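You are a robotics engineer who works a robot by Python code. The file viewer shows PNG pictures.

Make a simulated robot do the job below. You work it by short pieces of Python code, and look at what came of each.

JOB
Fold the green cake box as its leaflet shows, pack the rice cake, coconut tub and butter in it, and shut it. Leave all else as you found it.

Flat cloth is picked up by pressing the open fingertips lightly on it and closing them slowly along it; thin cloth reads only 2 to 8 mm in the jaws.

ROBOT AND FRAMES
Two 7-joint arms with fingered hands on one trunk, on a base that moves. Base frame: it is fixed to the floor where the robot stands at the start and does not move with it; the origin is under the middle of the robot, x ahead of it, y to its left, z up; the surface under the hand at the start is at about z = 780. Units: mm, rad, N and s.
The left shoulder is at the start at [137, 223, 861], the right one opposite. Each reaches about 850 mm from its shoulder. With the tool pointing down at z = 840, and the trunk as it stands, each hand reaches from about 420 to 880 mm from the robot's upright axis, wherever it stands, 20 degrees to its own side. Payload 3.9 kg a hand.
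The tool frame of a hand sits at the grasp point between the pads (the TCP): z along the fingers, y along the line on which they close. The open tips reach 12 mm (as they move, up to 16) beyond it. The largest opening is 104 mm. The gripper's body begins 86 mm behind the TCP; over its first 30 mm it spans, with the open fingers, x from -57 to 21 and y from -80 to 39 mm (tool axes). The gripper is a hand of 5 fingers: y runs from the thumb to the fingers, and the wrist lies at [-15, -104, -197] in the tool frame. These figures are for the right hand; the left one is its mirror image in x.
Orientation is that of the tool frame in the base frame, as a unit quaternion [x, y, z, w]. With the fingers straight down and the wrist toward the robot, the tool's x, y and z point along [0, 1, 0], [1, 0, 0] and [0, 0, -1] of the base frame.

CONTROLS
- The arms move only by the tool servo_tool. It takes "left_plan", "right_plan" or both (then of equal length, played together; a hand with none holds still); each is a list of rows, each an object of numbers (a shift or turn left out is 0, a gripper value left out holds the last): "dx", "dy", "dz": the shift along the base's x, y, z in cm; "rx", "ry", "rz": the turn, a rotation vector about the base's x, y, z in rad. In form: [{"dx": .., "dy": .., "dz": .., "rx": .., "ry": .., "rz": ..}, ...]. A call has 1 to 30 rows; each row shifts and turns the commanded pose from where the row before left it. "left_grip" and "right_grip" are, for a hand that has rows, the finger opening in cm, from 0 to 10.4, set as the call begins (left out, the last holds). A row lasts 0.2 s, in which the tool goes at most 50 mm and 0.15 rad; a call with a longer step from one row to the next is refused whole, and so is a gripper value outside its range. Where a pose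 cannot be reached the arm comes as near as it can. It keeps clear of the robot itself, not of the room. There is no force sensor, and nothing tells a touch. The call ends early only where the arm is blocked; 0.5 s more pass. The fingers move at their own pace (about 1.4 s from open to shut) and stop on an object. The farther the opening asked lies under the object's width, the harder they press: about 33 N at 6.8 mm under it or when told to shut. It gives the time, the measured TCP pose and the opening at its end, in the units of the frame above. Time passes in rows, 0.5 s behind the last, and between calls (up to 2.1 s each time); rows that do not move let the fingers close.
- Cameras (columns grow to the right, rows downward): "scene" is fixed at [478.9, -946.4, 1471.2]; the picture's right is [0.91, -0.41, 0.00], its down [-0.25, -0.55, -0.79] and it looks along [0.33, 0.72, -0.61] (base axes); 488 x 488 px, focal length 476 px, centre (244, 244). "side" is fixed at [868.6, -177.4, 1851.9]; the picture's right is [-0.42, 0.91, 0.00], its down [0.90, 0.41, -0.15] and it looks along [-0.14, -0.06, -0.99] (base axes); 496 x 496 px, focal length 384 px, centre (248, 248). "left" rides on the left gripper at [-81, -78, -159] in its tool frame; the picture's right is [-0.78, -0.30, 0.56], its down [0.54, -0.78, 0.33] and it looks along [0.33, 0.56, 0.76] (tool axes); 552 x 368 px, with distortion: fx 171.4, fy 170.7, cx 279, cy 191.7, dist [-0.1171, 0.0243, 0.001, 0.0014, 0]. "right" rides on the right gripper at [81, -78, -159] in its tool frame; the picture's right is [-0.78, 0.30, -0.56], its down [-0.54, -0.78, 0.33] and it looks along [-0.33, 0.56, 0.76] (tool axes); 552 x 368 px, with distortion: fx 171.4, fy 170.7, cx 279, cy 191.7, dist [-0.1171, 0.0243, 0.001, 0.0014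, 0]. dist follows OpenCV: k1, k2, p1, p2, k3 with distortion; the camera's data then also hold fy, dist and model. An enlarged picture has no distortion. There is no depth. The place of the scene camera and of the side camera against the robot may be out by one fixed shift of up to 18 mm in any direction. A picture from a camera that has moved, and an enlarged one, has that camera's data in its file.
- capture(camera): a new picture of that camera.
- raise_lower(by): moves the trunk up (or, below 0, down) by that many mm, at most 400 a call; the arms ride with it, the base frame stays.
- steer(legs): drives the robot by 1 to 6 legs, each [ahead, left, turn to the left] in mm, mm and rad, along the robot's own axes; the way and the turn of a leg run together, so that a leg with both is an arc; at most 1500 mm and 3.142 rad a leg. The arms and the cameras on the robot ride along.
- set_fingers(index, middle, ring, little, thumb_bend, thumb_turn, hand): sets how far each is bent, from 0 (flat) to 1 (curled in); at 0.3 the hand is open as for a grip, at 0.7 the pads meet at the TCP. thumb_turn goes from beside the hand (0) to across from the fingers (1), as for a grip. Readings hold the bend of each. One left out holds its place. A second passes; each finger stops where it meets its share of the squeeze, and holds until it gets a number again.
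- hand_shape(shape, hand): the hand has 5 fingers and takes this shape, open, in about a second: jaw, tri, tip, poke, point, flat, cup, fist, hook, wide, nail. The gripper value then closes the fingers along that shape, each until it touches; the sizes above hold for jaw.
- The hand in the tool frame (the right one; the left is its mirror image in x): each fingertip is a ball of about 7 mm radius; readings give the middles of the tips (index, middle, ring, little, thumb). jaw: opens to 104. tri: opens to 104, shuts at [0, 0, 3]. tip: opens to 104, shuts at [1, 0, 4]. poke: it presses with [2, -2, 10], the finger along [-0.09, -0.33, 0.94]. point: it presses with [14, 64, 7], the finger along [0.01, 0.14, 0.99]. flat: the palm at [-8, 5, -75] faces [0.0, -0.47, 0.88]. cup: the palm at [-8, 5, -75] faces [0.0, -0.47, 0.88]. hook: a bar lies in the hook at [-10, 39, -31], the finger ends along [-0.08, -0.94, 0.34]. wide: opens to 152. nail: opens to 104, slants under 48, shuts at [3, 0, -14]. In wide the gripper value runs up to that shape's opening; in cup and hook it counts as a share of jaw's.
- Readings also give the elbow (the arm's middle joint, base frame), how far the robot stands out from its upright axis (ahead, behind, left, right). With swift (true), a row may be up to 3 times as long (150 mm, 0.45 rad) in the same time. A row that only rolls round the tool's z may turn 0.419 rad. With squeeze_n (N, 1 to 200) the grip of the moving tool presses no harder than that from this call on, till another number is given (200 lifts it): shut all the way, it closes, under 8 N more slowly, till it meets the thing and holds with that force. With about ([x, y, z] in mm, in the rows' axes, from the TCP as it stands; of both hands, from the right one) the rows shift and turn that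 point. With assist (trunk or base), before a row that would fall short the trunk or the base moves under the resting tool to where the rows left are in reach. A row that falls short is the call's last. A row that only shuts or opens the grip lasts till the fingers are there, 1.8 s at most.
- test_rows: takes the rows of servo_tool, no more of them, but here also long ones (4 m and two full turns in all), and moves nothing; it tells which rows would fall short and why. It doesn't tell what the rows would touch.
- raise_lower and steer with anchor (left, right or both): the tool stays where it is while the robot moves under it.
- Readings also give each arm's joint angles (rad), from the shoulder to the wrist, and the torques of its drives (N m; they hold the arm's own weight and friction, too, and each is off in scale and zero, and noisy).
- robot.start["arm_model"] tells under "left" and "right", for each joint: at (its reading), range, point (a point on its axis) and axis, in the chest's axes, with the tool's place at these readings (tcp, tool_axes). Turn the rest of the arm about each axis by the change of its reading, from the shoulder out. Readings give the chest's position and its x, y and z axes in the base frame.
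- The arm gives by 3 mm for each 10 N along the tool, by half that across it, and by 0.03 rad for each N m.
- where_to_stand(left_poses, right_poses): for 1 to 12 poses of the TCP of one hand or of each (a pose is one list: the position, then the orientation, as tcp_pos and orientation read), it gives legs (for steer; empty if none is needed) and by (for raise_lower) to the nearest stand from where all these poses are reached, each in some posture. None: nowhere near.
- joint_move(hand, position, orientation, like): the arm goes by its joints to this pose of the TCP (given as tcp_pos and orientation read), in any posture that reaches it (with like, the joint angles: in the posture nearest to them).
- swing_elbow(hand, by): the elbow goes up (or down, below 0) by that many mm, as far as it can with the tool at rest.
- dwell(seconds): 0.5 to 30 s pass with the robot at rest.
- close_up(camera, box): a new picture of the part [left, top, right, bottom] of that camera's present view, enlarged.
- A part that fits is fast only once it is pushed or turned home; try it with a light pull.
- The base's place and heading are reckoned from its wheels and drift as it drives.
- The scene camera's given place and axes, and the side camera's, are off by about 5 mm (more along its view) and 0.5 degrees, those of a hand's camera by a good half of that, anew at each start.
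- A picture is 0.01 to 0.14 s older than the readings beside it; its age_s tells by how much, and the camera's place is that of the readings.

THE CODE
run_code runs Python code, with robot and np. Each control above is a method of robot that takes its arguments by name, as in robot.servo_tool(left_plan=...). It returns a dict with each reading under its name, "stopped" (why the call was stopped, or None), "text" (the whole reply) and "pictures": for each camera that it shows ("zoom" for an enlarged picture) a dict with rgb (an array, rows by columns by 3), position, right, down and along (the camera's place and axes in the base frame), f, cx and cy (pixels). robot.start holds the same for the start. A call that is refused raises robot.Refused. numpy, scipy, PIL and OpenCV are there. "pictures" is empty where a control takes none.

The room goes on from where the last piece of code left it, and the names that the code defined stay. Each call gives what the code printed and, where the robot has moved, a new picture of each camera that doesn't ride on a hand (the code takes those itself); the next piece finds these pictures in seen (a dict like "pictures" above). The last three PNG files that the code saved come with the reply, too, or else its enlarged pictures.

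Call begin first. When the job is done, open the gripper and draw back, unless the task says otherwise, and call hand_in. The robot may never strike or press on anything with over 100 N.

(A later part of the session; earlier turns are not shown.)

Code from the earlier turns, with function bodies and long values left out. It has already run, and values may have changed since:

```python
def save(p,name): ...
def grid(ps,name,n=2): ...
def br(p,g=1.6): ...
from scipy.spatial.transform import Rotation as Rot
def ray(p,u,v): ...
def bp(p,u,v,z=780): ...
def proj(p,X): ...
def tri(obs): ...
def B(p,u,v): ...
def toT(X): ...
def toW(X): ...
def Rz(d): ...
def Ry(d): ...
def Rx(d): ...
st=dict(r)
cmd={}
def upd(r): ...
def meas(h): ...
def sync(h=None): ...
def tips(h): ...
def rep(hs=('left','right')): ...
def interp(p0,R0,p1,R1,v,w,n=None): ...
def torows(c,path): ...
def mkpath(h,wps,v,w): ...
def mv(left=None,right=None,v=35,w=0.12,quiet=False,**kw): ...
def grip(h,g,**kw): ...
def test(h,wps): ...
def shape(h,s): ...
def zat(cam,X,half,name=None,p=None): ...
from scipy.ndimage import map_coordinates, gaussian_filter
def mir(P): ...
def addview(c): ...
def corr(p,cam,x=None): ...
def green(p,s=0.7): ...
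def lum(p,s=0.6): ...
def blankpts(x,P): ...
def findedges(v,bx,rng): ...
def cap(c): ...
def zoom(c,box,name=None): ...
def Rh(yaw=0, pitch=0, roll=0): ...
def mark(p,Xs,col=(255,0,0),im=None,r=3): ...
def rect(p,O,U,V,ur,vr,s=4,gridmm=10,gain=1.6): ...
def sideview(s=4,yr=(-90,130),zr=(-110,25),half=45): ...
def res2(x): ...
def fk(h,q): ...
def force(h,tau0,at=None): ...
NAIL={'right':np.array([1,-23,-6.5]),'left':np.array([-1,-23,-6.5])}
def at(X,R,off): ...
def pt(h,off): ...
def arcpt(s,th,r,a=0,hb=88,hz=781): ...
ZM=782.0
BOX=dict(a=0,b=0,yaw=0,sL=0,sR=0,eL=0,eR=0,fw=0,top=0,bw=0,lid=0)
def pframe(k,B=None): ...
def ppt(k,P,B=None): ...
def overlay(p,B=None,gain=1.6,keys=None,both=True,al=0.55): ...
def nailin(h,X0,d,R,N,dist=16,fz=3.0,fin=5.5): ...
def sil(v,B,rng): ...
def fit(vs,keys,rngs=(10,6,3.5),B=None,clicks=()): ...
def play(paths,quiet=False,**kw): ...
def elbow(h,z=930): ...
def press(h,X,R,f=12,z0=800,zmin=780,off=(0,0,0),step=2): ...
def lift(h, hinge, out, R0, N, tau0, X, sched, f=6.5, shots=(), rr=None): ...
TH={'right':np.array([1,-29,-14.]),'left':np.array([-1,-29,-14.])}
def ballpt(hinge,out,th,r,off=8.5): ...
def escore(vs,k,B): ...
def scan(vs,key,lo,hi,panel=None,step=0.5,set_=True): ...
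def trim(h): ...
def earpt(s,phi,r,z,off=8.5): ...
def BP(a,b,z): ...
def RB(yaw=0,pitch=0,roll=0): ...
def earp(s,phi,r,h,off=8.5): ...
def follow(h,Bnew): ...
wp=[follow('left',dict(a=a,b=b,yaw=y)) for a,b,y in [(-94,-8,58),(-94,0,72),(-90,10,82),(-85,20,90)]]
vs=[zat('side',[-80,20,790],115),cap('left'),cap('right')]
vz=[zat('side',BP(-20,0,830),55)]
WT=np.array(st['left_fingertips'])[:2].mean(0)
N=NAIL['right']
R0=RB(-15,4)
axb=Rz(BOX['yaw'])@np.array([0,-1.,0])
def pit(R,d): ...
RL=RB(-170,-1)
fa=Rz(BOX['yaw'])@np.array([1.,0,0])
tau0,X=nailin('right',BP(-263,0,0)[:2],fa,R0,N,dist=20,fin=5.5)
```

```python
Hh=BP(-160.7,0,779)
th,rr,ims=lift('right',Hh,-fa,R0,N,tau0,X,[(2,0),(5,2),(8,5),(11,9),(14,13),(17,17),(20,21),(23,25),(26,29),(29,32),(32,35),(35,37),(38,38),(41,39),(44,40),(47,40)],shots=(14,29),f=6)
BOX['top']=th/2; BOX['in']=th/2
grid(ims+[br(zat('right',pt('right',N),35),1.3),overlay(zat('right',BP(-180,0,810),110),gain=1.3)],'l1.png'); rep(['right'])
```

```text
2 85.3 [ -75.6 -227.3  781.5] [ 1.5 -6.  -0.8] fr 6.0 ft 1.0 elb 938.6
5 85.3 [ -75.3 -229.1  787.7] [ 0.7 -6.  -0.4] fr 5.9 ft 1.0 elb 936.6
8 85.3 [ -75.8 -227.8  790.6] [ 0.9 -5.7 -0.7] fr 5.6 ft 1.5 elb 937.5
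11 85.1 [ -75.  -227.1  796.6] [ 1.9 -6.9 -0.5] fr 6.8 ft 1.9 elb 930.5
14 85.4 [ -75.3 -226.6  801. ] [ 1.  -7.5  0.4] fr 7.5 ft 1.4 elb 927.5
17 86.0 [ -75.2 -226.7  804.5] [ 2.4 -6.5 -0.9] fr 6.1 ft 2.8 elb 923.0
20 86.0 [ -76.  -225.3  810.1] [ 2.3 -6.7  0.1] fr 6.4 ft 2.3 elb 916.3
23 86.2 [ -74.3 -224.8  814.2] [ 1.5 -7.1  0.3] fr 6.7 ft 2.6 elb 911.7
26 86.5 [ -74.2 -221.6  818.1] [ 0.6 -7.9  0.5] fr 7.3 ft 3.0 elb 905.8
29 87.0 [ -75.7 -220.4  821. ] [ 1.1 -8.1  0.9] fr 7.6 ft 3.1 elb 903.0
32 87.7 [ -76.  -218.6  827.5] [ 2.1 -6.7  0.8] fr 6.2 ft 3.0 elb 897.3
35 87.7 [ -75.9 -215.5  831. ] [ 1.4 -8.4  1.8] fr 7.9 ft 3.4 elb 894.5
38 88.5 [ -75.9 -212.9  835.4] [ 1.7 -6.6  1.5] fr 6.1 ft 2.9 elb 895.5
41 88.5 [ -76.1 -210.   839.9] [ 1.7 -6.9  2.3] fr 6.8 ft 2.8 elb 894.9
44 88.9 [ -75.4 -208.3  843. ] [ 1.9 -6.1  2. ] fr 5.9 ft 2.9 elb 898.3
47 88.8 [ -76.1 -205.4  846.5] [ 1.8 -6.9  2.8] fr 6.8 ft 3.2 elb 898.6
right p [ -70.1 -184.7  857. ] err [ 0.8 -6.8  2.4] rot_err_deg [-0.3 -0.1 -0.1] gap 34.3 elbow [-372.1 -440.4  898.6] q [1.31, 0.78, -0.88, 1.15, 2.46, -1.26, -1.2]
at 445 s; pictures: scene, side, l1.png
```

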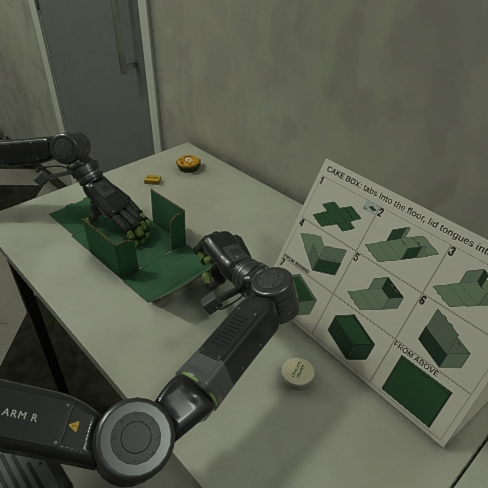

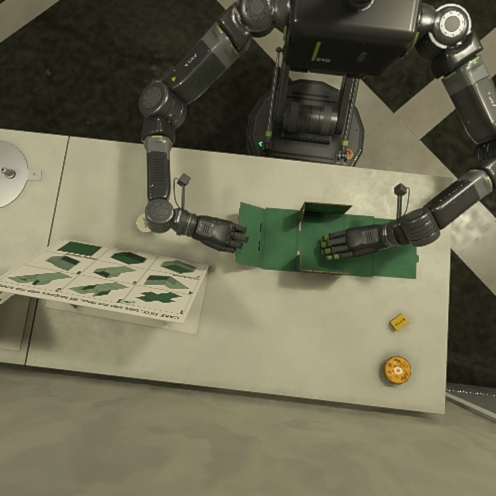

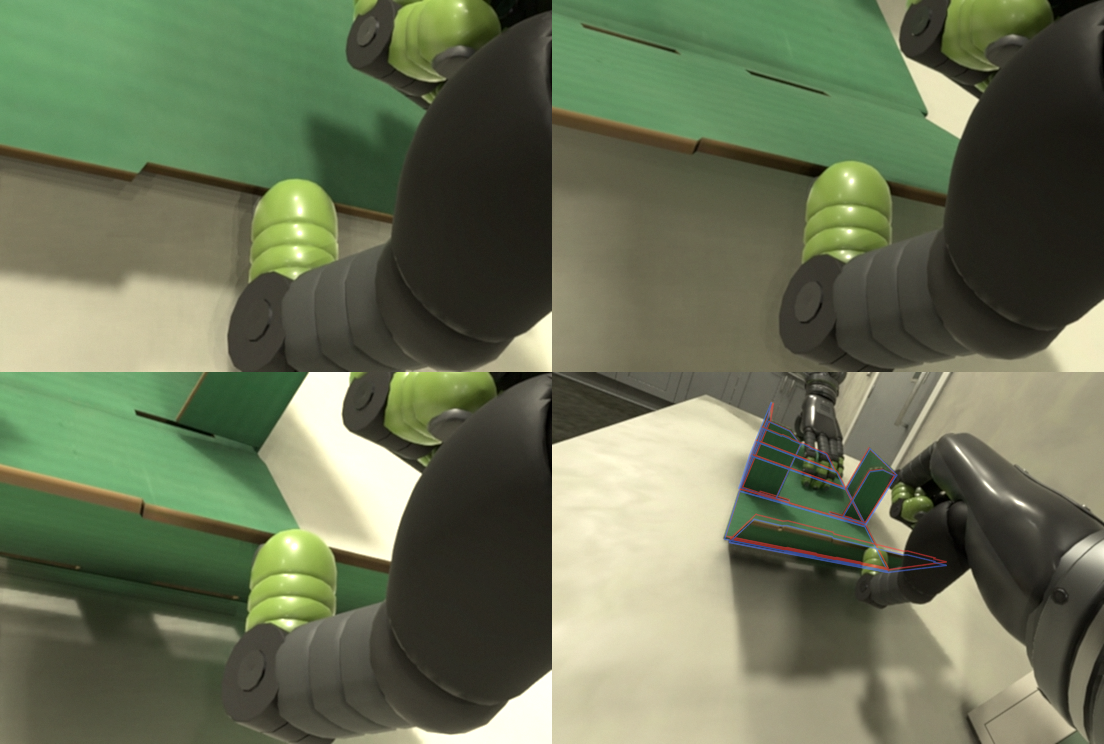

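```python
th,rr,ims=lift('right',Hh,-fa,R0,N,tau0,X,[(49,40),(51,40),(53,41),(55,42),(57,42),(59,42),(61,42)],f=10,rr=rr-1)
BOX['top']=th/2; BOX['in']=th/2
grid(ims+[br(zat('right',pt('right',N),35),1.3),overlay(zat('right',BP(-180,0,810),110),gain=1.3),overlay(zat('scene',BP(-180,30,810),42),gain=1.7)],'l1.png'); rep(['right'])
```

```text
49 88.1 [ -76.6 -203.   848.7] [ 1.3 -8.2  4.2] fr 8.6 ft 3.4 elb 898.6
51 87.6 [ -77.3 -199.6  850.4] [ 1.1 -7.9  4.5] fr 8.5 ft 3.4 elb 900.5
53 86.9 [ -75.3 -192.1  849.4] [ 2.1 -1.6 -1.4] fr -0.1 ft 2.2 elb 891.5
right p [ -69.3 -171.7  860.3] err [ 2.  -1.7  0.9] rot_err_deg [-0.2  0.2  0.1] gap 34.8 elbow [-371.4 -438.7  891.5] q [1.3, 0.77, -0.87, 1.18, 2.47, -1.24, -1.19]
at 447 s; pictures: scene, side, l1.png
```

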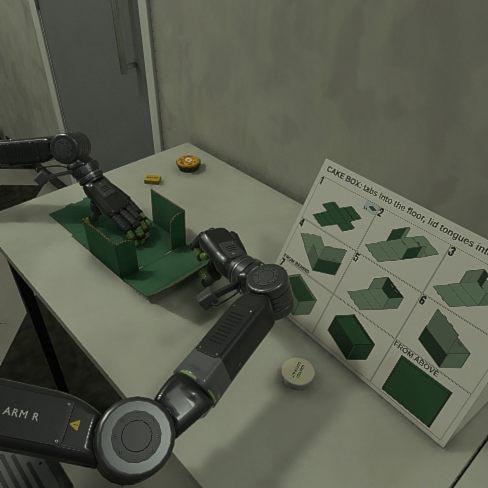

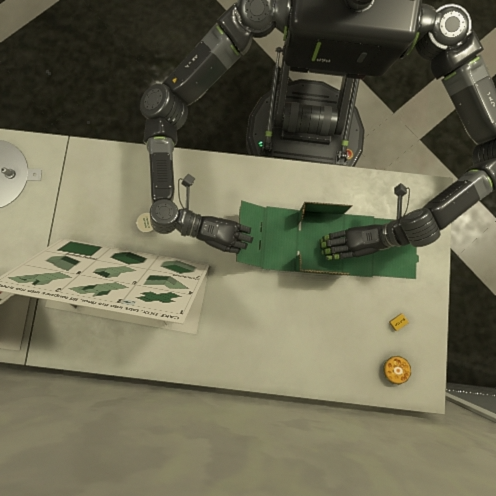

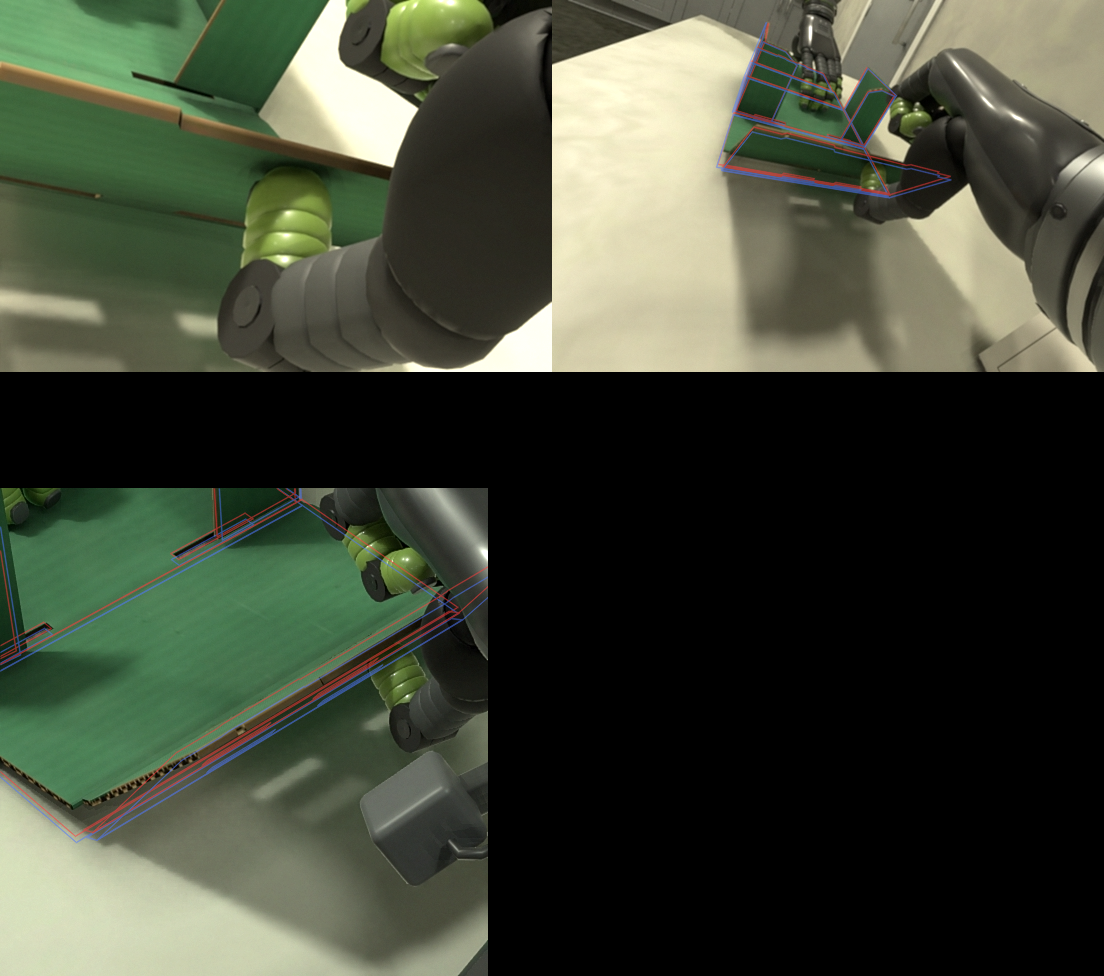

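```python
def setb(B,beta,split=0.5): B['top']=beta*split; B['in']=beta*(1-split); return B
def scanchain(vs,fw=(0,100),beta=(0,185),split=0.5):
    scan(vs,'fw',*fw,step=1)
    A=np.arange(beta[0],beta[1],1.); s=gaussian_filter(np.array([escore(vs,'in',setb(dict(BOX),a,split)) for a in A]),1)
    setb(BOX,float(A[s.argmax()]),split); print('beta',A[s.argmax()],s.max().round(1),np.median(s).round(1))
def inpt(fw,beta,r,off=8.5,b=0,split=0.5): return ppt('in',[-164.2-r,b,-off],setb({**BOX,'fw':fw},beta,split))
def loc(k,X): 
    R_,t_=pframe(k); return (X-t_)@R_
T_=TH['right']
vs=[zat('scene',BP(-160,50,820),45)]; scanchain(vs,(0,30),(20,70))
print(loc('in',pt('right',T_))+[164.2,0,0])
sync('right')
Rc=cmd['right'][1]
mv(right=[at(inpt(8,42,76),Rc,T_),at(inpt(12,42,72),Rc,T_),at(inpt(18,42,70),pit(R0,38),T_),at(inpt(25,42,70),pit(R0,33),T_)],v=5,w=0.05)
print(force('right',tau0,pt('right',T_)))
vs=[zat('scene',BP(-140,50,850),50),zat('side',BP(-120,0,850),50)]; scanchain(vs,(5,45),(20,80))
print(loc('in',pt('right',T_))+[164.2,0,0])
grid([overlay(v,gain=1.6) for v in vs]+[overlay(zat('right',BP(-150,0,850),100),gain=1.3)],'l1.png')
```

```text
fw = 9.0 score 21.7 base 8.1 [('scene', 9.0, 27.7)]
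beta 35.0 18.1 5.2
[-80.   -0.3  -6.3]
right p [ -74.  -135.4  892.1] err [-2.6 -0.5 -0.9] rot_err_deg [ 0.1 -0.4  0. ] gap 35.4 elbow [-360.7 -440.4  925. ] q [1.44, 0.77, -0.97, 1.31, 2.35, -1.15, -1.01]
[ 1.2 -1.2 -1.5]
fw = 24.0 score 23.0 base 10.4 [('scene', 24.0, 24.0), ('side', 17.0, 6.0)]
beta 41.0 30.0 19.2
[-70.6   2.6  -5.3]
at 450 s; pictures: scene, side, l1.png
```

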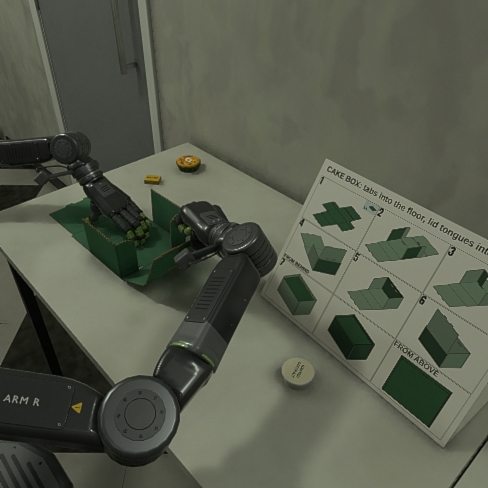

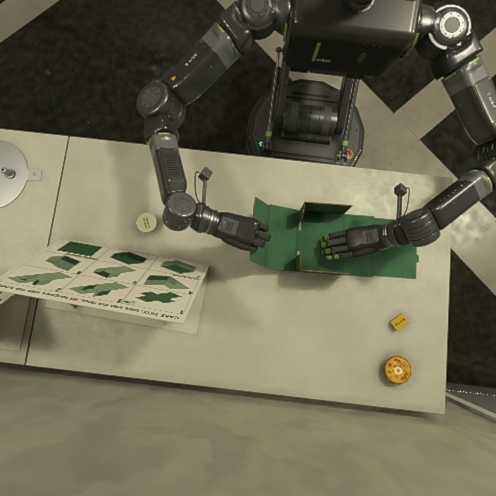

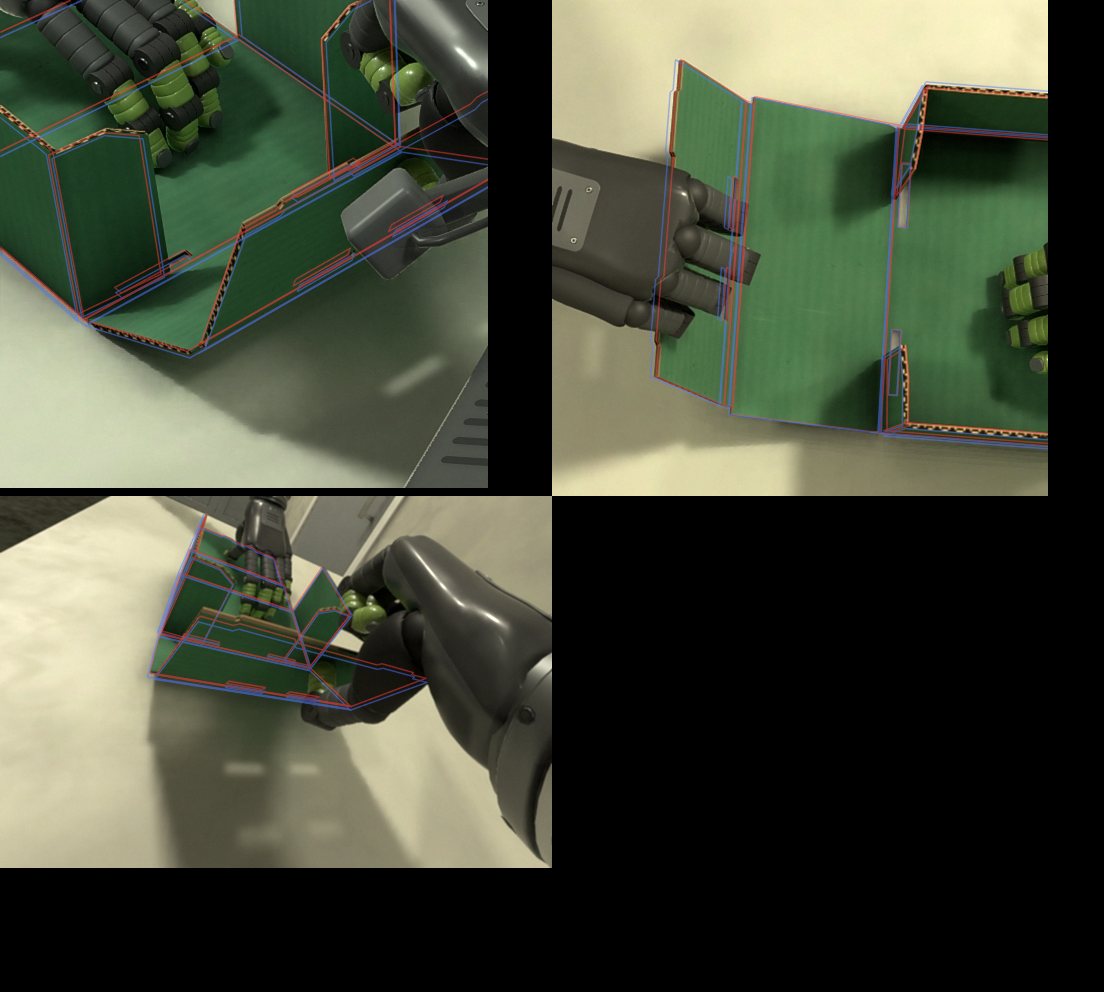

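```python
mv(right=[at(inpt(a,44,71,off=7),pit(R0,p),T_) for a,p in [(32,30),(40,27),(48,24),(56,21),(62,19)]],v=7,w=0.05)
print(force('right',tau0,pt('right',T_)))
vs=[zat('scene',BP(-90,50,870),50),zat('side',BP(-80,0,880),50)]; scanchain(vs,(40,80),(20,80))
print(loc('in',pt('right',T_))+[164.2,0,0]); ims=[overlay(vs[0])]
assert abs(BOX['fw']-62)<8
mv(right=[at(inpt(a,46,72,off=7),pit(R0,p),T_) for a,p in [(70,17),(78,15),(84,14),(90,13)]],v=6,w=0.05)
print(force('right',tau0,pt('right',T_)))
vs=[zat('scene',BP(-40,50,870),50),zat('side',BP(-40,0,880),50)]; scanchain(vs,(70,100),(20,80))
print(loc('in',pt('right',T_))+[164.2,0,0])
grid(ims+[overlay(v,gain=1.6) for v in vs]+[overlay(zat('left',BP(-50,0,860),100),gain=1.5)],'l1.png')
```

```text
right p [-77.5 -42.7 938. ] err [-1.5 -0.8 -1.2] rot_err_deg [-0.   0.1 -0.1] gap 34.9 elbow [-313.9 -389.8  984.2] q [1.71, 0.6, -1.15, 1.38, 2.08, -1.1, -0.64]
[-1.3 -2.2 -0.4]
fw = 64.0 score 18.5 base 7.0 [('scene', 63.0, 16.3), ('side', 64.0, 5.9)]
beta 46.0 37.7 25.9
[-66.5   1.6 -14.8]
right p [-81.8  37.9 931.3] err [-1.8 -0.8  0.1] rot_err_deg [-0.2 -0.   0.2] gap 34.9 elbow [-285.3 -337.  1002.5] q [1.8, 0.42, -1.25, 1.34, 1.95, -1.05, -0.48]
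[-1.8 -3.4  0.9]
fw = 99.0 score 12.2 base 6.1 [('scene', 87.0, 9.1), ('side', 99.0, 10.3)]
beta 70.0 26.9 22.8
[-40.    1.7 -51.1]
at 457 s; pictures: scene, side, l1.png
```

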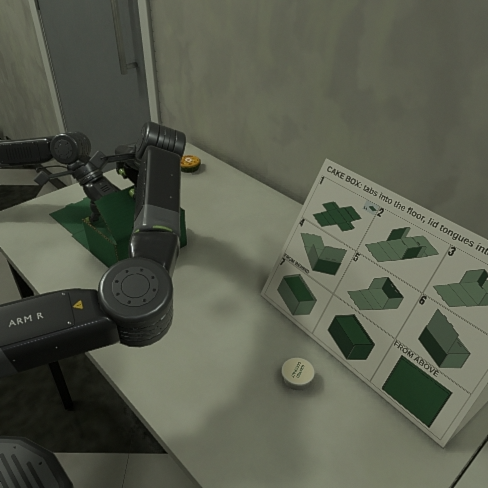

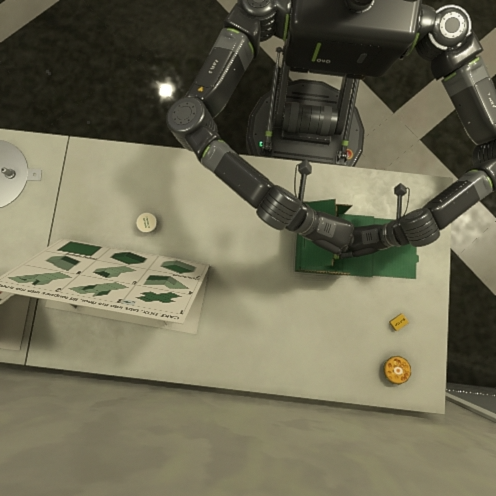

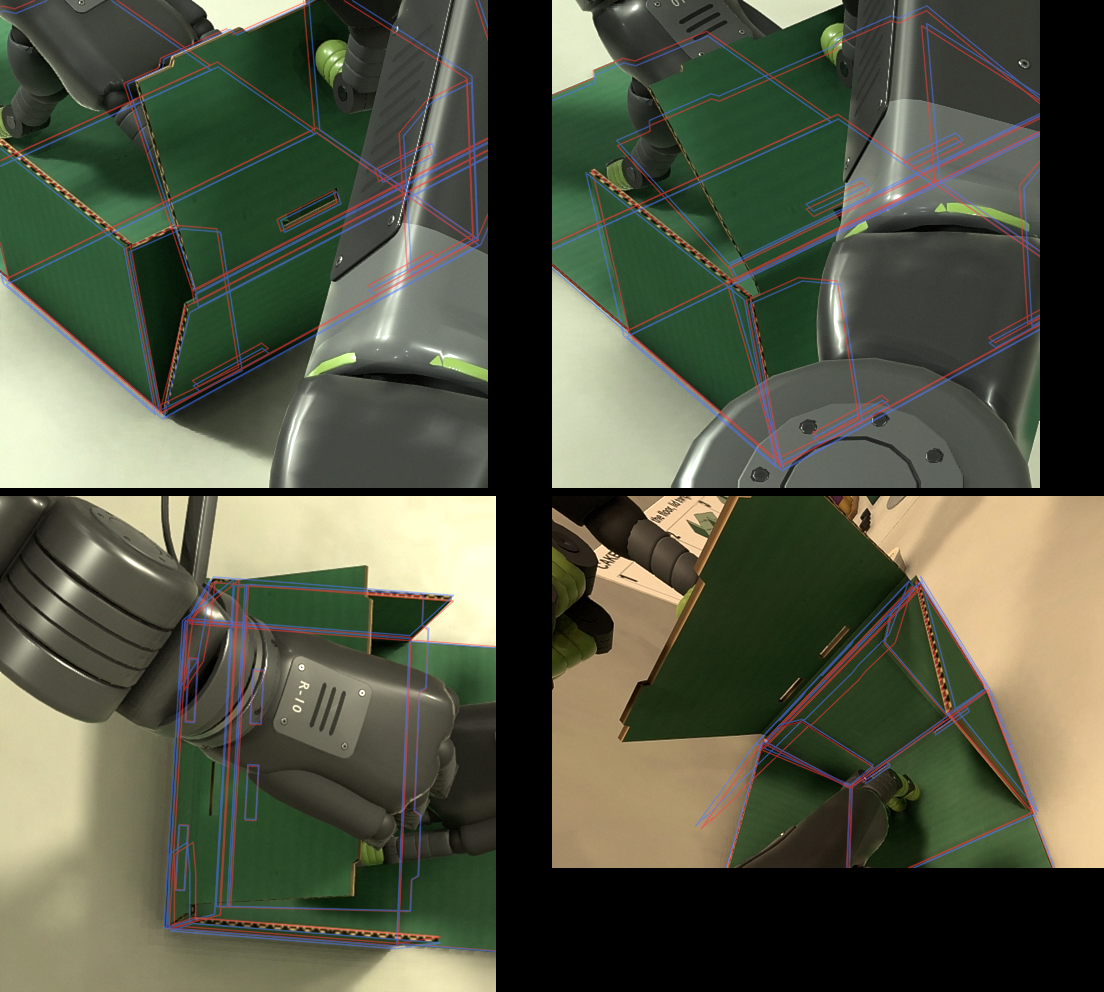

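```python
BOX['fw']=90; setb(BOX,46)
mv(right=[at(inpt(90,b,73,off=7),pit(R0,13),T_) for b in [55,65,75,82,88]],v=6,w=0.05)
print(force('right',tau0,pt('right',T_)))
setb(BOX,88)
vs=[zat('scene',BP(-40,50,860),45),zat('side',BP(-20,0,870),45),zat('left',BP(-50,40,870),70),zat('right',BP(-50,60,870),60)]
grid([overlay(v,gain=1.7,al=0.35) for v in vs],'l1.png')
```

```text
right p [-84.7  66.5 884.4] err [-3.3 -0.1  0.1] rot_err_deg [-0.2 -0.   0.2] gap 34.7 elbow [-279.3 -322.2  980.1] q [1.73, 0.37, -1.3, 1.35, 1.89, -0.96, -0.48]
[-1.9 -2.   1.6]
at 460 s; pictures: scene, side, l1.png
```

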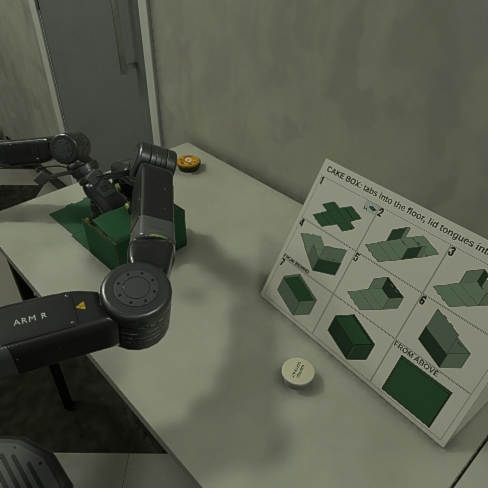

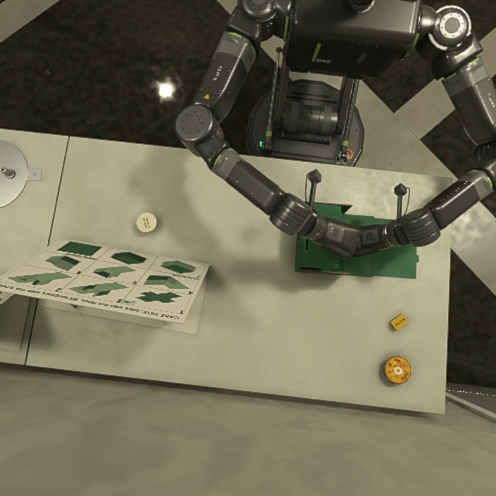

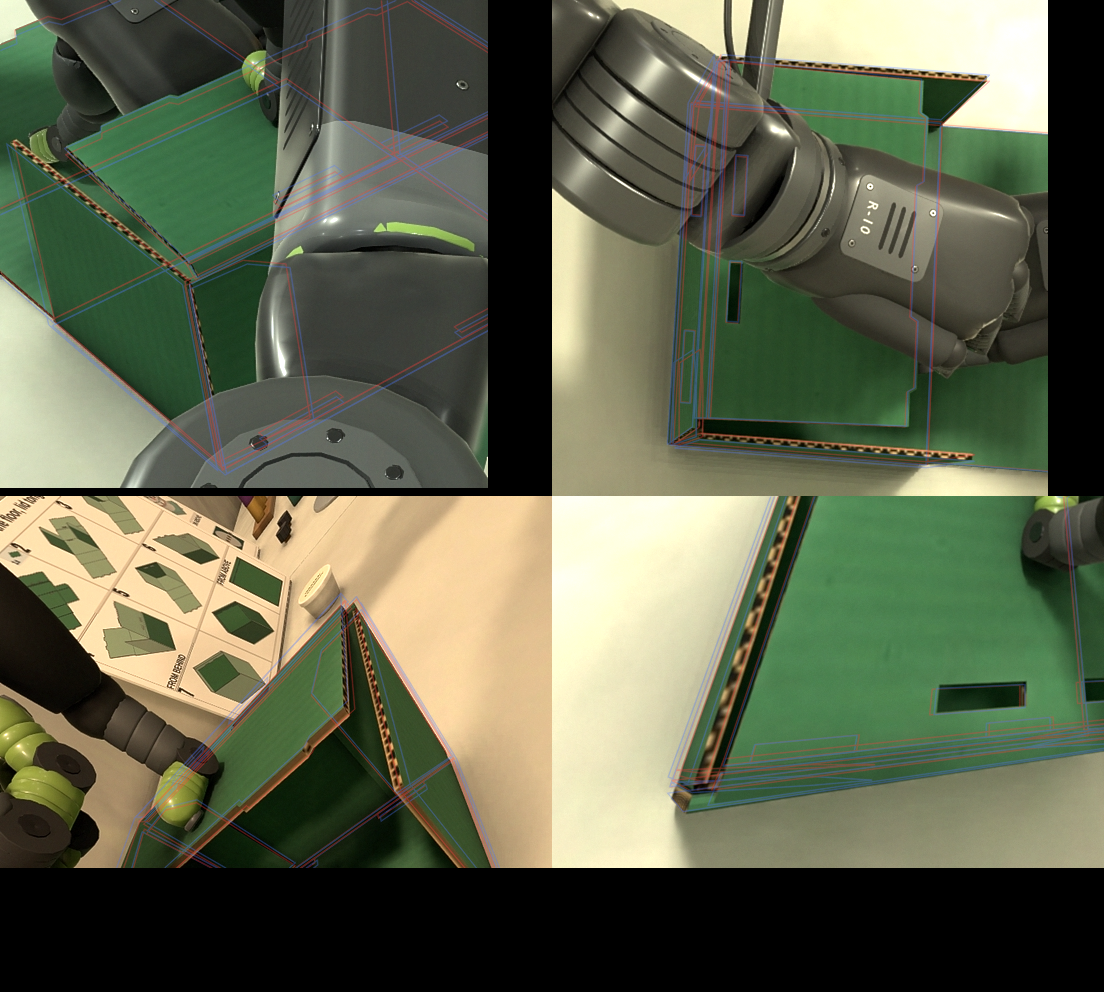

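```python
mv(right=[at(inpt(a,b,r,off=8),pit(R0,p),T_) for a,b,r,p in [(88,75,73,13),(80,65,75,15),(70,57,77,18),(60,50,80,22),(50,44,84,25),(42,38,90,25),(38,34,105,25)]],v=9,w=0.06)
mv(right=at(BP(-210,0,985),pit(R0,20),T_),v=20)
vs=[zat('scene',BP(-110,50,860),50),zat('side',BP(-80,0,870),50)]
scanchain(vs,(35,75),(20,90)); scan(vs[1:],'sL',75,100); scan(vs[1:],'sR',75,100); scan(vs[1:],'eL',70,110); scan(vs[1:],'eR',70,110)
shape('right','jaw'); 
JT={}
for g in [104,85,70,55,40,25,10]:
    grip('right',g); JT[g]=np.array(st['right_fingertips']); print(g,st['right_finger_gap'],st['right_fingertips'])
grid([overlay(v,gain=1.7,al=0.35) for v in vs]+[br(zat('scene',ppt('top',[-160,85,0]),41),1.8)],'l1.png')
```

```text
right p [ -73.3 -129.1  942. ] err [-1.6 -1.6 -1.6] rot_err_deg [ 0.2  0.  -0.3] gap 34.7 elbow [-342.6 -429.9  962.9] q [1.61, 0.74, -1.02, 1.31, 2.22, -1.22, -0.83]
right p [ -73.6 -157.9  982.7] err [-3.3 -2.  -0.9] rot_err_deg [ 0.4  0.2 -0.2] gap 34.7 elbow [-337.  -428.2  994.3] q [1.74, 0.74, -1.02, 1.23, 2.19, -1.36, -0.78]
fw = 61.0 score 21.0 base 9.9 [('scene', 61.0, 17.3), ('side', 62.0, 6.4)]
beta 54.0 32.5 24.3
sL = 90.5 score 16.7 base 0.4 [('side', 90.5, 20.7)]
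sR = 87.0 score 24.2 base 2.6 [('side', 87.0, 31.7)]
eL = 91.5 score 8.8 base 4.6 [('side', 91.5, 8.9)]
eR = 83.0 score 7.3 base 4.4 [('side', 83.0, 7.3)]
104 98.4 [[5.8, 57.5, 3.0], [-10.8, 58.9, 4.1], [-26.8, 60.7, 0.2], [-42.8, 57.8, -18.8], [-0.2, -60.0, 1.6]]
85 89.4 [[5.6, 47.8, 5.8], [-10.6, 47.8, 4.1], [-27.0, 50.5, -0.5], [-43.3, 51.2, -15.2], [0.3, -47.9, 4.3]]
70 69.9 [[6.3, 42.2, 3.6], [-11.3, 42.2, 4.3], [-27.0, 42.4, -0.6], [-41.1, 44.1, -12.8], [-0.8, -41.6, 2.6]]
55 54.5 [[5.5, 33.5, 3.2], [-11.6, 35.0, 3.8], [-27.5, 35.5, -0.3], [-41.6, 36.1, -12.2], [-0.4, -35.5, 3.2]]
40 37.9 [[5.9, 26.1, 4.3], [-10.5, 26.4, 4.0], [-27.6, 28.1, 0.7], [-43.1, 28.7, -12.0], [0.2, -25.0, 2.5]]
25 23.4 [[5.7, 20.3, 4.1], [-10.9, 20.6, 3.4], [-27.3, 19.0, 0.7], [-43.1, 22.2, -11.9], [-0.2, -20.3, 2.8]]
10 10.7 [[4.9, 8.3, 3.4], [-10.6, 10.4, 3.9], [-28.1, 12.9, -0.5], [-43.1, 15.1, -12.3], [1.3, -3.9, -0.3]]
at 478 s; pictures: scene, side, l1.png
```

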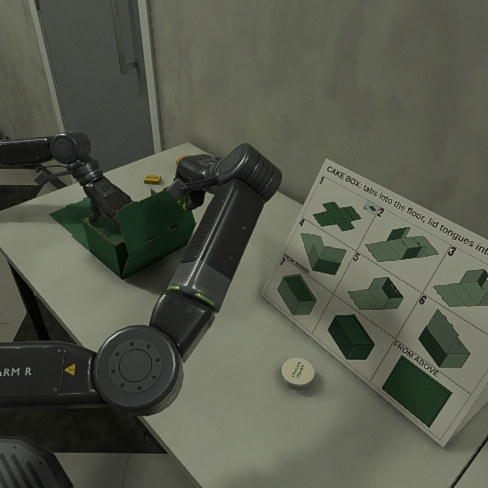

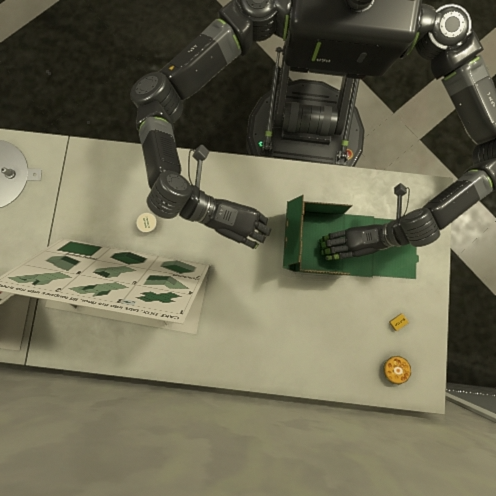

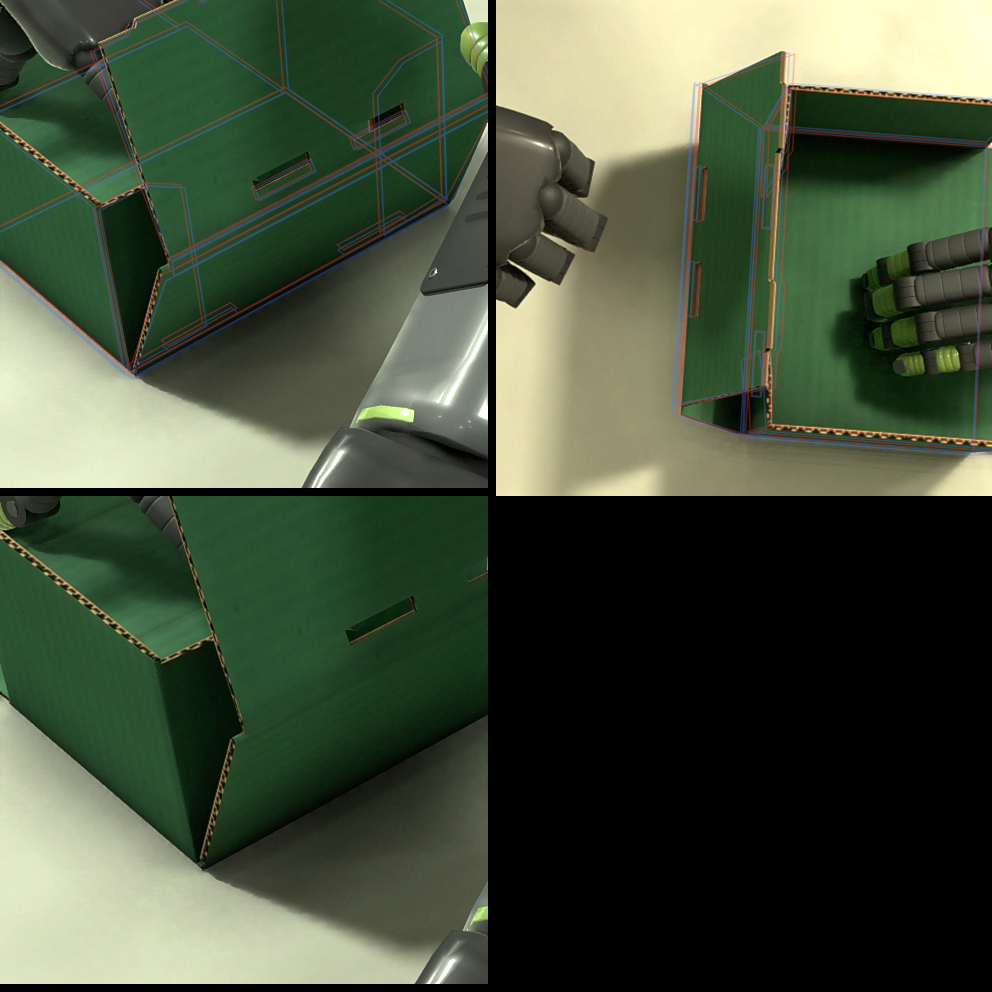

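```python
mv(left=(cmd['left'][0]+[0,0,28],None),v=6,quiet=True); sync('left')
mv(left=at(BP(48,-5,805),RL,WT),v=15,quiet=True)
tauL=press('left',BP(48,-5,0)[:2],RL,f=12,z0=795,zmin=772,off=WT)
grip('right',70); sync('right')
R1=RB(-4,0)
def FT(g): return np.array([-5,g/2+7,4.])
vs=[zat('side',BP(0,0,790),110)]; fit(vs,['a','b','yaw'],rngs=(4,3))
print(test('right',[at(inpt(61,54,58,off=30),pit(R1,25),FT(70)),at(inpt(90,90,58),pit(R1,22),FT(70)),at(inpt(90,180,58),pit(R1,0),FT(10))]))
mv(right=at(inpt(61,54,58,off=30),pit(R1,27),FT(70)),v=20)
mv(right=at(inpt(61,54,58,off=14),pit(R1,27),FT(70)),v=8,quiet=True); tau0=np.array(st['right_joint torques'])
mv(right=[at(inpt(a,b,58),pit(R1,p),FT(70)) for a,b,p in [(61,54,27),(70,60,26),(78,68,25),(85,77,24),(89,85,23),(90,92,22)]],v=6,w=0.05)
def tb(h): return np.array([loc('floor',x) for x in tips(h)])+[0,0,ZM]
print(force('right',tau0),tb('right'))
BOX['fw']=90; setb(BOX,92)
vs=[zat('scene',BP(-40,50,860),45),zat('side',BP(-20,0,870),45),zat('left',BP(-40,20,870),70),zat('right',BP(-50,30,860),80)]
grid([overlay(v,gain=1.7,al=0.35) for v in vs],'l1.png')
```

```text
press left 777.0 [-84.5  69.6 789. ] [-1.8  4.9 15.1] tips z [789.7 789.4 793.  814.2 788.3] elbow z 934.8
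{'a': -88.0, 'b': 25.8, 'yaw': 93.0} n {'sL': 37, 'eL': 8, 'fw': 13, 'in': 14, 'bw': 29, 'lid': 54, 'floor': 11, 'sR': 14, 'eR': 2} med 0.29
every row is in reach
right fingertips at the last pose, as now bent (base frame): [[626.0, -76.0, 816.0], [642.0, -71.0, 816.0], [658.0, -66.0, 820.0], [672.0, -60.0, 833.0], [656.0, -156.0, 817.0]]
right p [ -87.8 -125.9  921. ] err [ 0.2 -0.4  0.8] rot_err_deg [-0.  -0.2  0. ] gap 69.5 elbow [-335.1 -419.9  954. ] q [1.58, 0.7, -1.0, 1.27, 2.24, -1.34, -1.02]
right p [-92.5 -15.1 875. ] err [1.4 0.5 0.6] rot_err_deg [ 0.4 -0.1  0.1] gap 70.1 elbow [-305.5 -373.2  944.2] q [1.58, 0.53, -1.14, 1.36, 2.09, -1.13, -0.88]
[-0.  -0.2  1.7] [[  0.2   9.4 887.3]
 [  0.1  -6.5 887. ]
 [ -3.9 -25.1 889.8]
 [ -7.6 -39.9 903. ]
 [-79.3   9.  855.7]]
at 494 s; pictures: scene, side, l1.png
```

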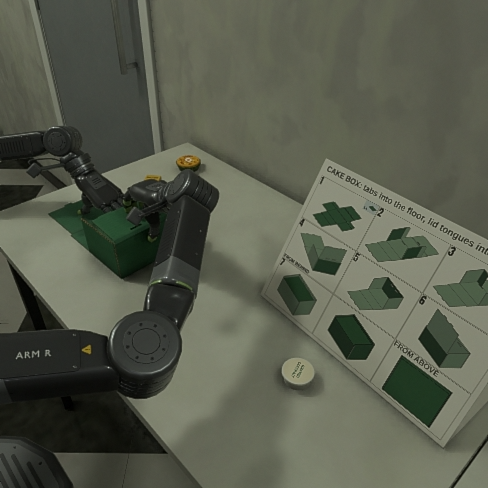

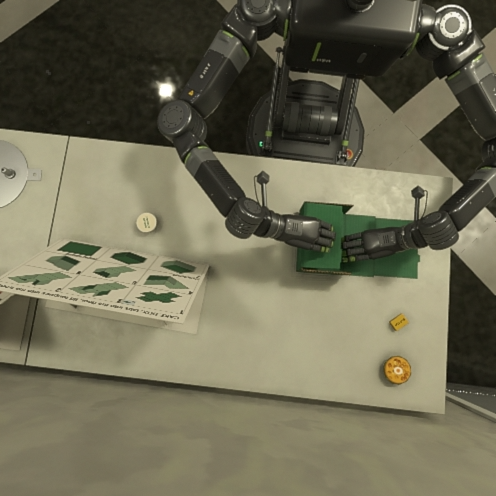

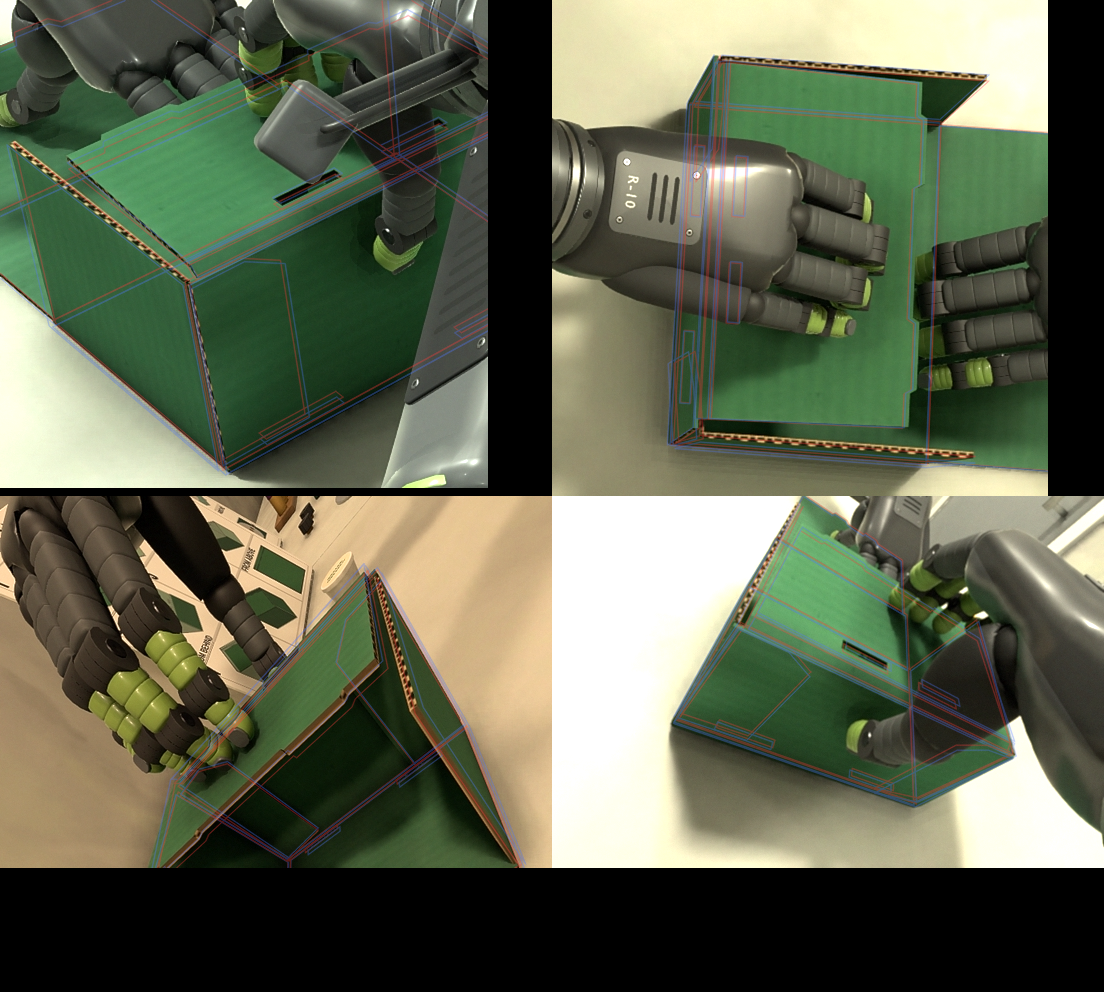

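```python
def TT(g): return np.array([0,-g/2-7,3.])
for p,z,g,be in [(17,850,70,103),(10,843,70,114),(5,836,60,129),(2,828,47,145)]:
    kw={} if g==70 else {'right_grip':g/10}
    mv(right=at(BP(-74,8,z),pit(R1,p),TT(g)),v=3.5,w=0.04,quiet=True,**kw)
    print(be,'gap',st['right_finger_gap'],force('right',tau0),tb('right')[[0,1,4]].ravel())
    if np.linalg.norm(force('right',tau0))>10: break
setb(BOX,be)
vs=[zat('scene',BP(-40,50,860),45),zat('side',BP(-20,0,850),45),zat('left',BP(-40,20,840),70),zat('right',BP(-50,60,860),60)]
grid([overlay(v,gain=1.7,al=0.35) for v in vs],'l1.png')
```

```text
103 gap 69.3 [-0.7 -0.   1.6] [  6.6   5.8 875.1   4.1 -11.2 875.2 -75.5   5.7 851. ]
114 gap 69.4 [0.1 1.2 1.1] [ 10.3   7.8 856.7  10.   -9.8 857.7 -74.1   7.2 842.8]
129 gap 55.0 [-0.2 -0.3  3. ] [ -4.3   7.6 841.3  -2.3  -8.8 841.6 -72.7   7.4 836.5]
145 gap 40.3 [-1.1 -2.9  4.6] [-22.    8.2 832.1 -19.2  -8.1 832.1 -73.4   6.6 829.1]
at 501 s; pictures: scene, side, l1.png
```

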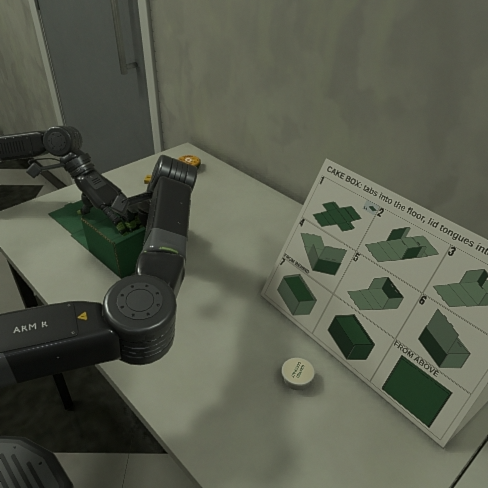

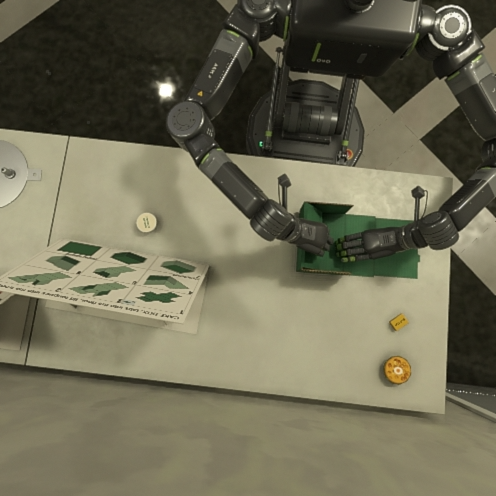

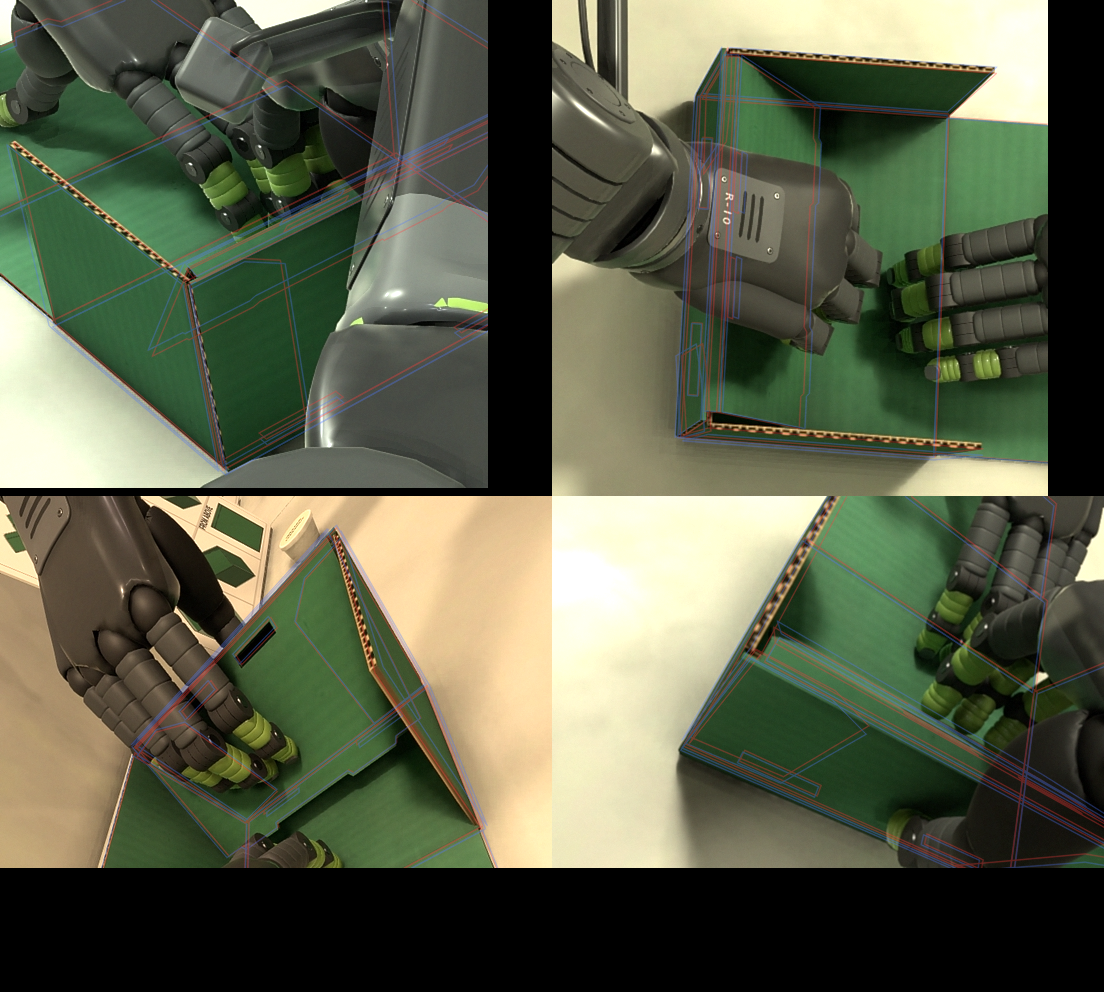

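```python
for p,z,g,be in [(0,823,34,158),(0,819,22,168)]:
    mv(right=at(BP(-73,8,z),pit(R1,p),TT(g)),v=3,w=0.04,quiet=True,right_grip=g/10)
    print(be,'gap',st['right_finger_gap'],force('right',tau0),tb('right')[[0,1,4]].ravel())
    if np.linalg.norm(force('right',tau0))>12: break
setb(BOX,be)
vs=[zat('left',BP(-50,20,830),70),zat('left',BP(-52,40,785),31),zat('side',BP(-40,0,850),45),zat('right',BP(-50,60,860),60)]
grid([overlay(vs[0],gain=1.9,al=0.35),br(vs[1],2.6)]+[overlay(v,gain=1.7,al=0.25) for v in vs[2:]],'l1.png')
```

```text
158 gap 25.6 [-0.2 -5.9  4.6] [-37.2  11.7 825.8 -34.9  -6.2 826.3 -67.6   7.2 827.5]
168 gap 20.7 [-0.1 -1.6  4.1] [-41.6  11.4 819.8 -41.1  -5.8 820.5 -68.9   6.9 821.6]
at 503 s; pictures: scene, side, l1.png
```

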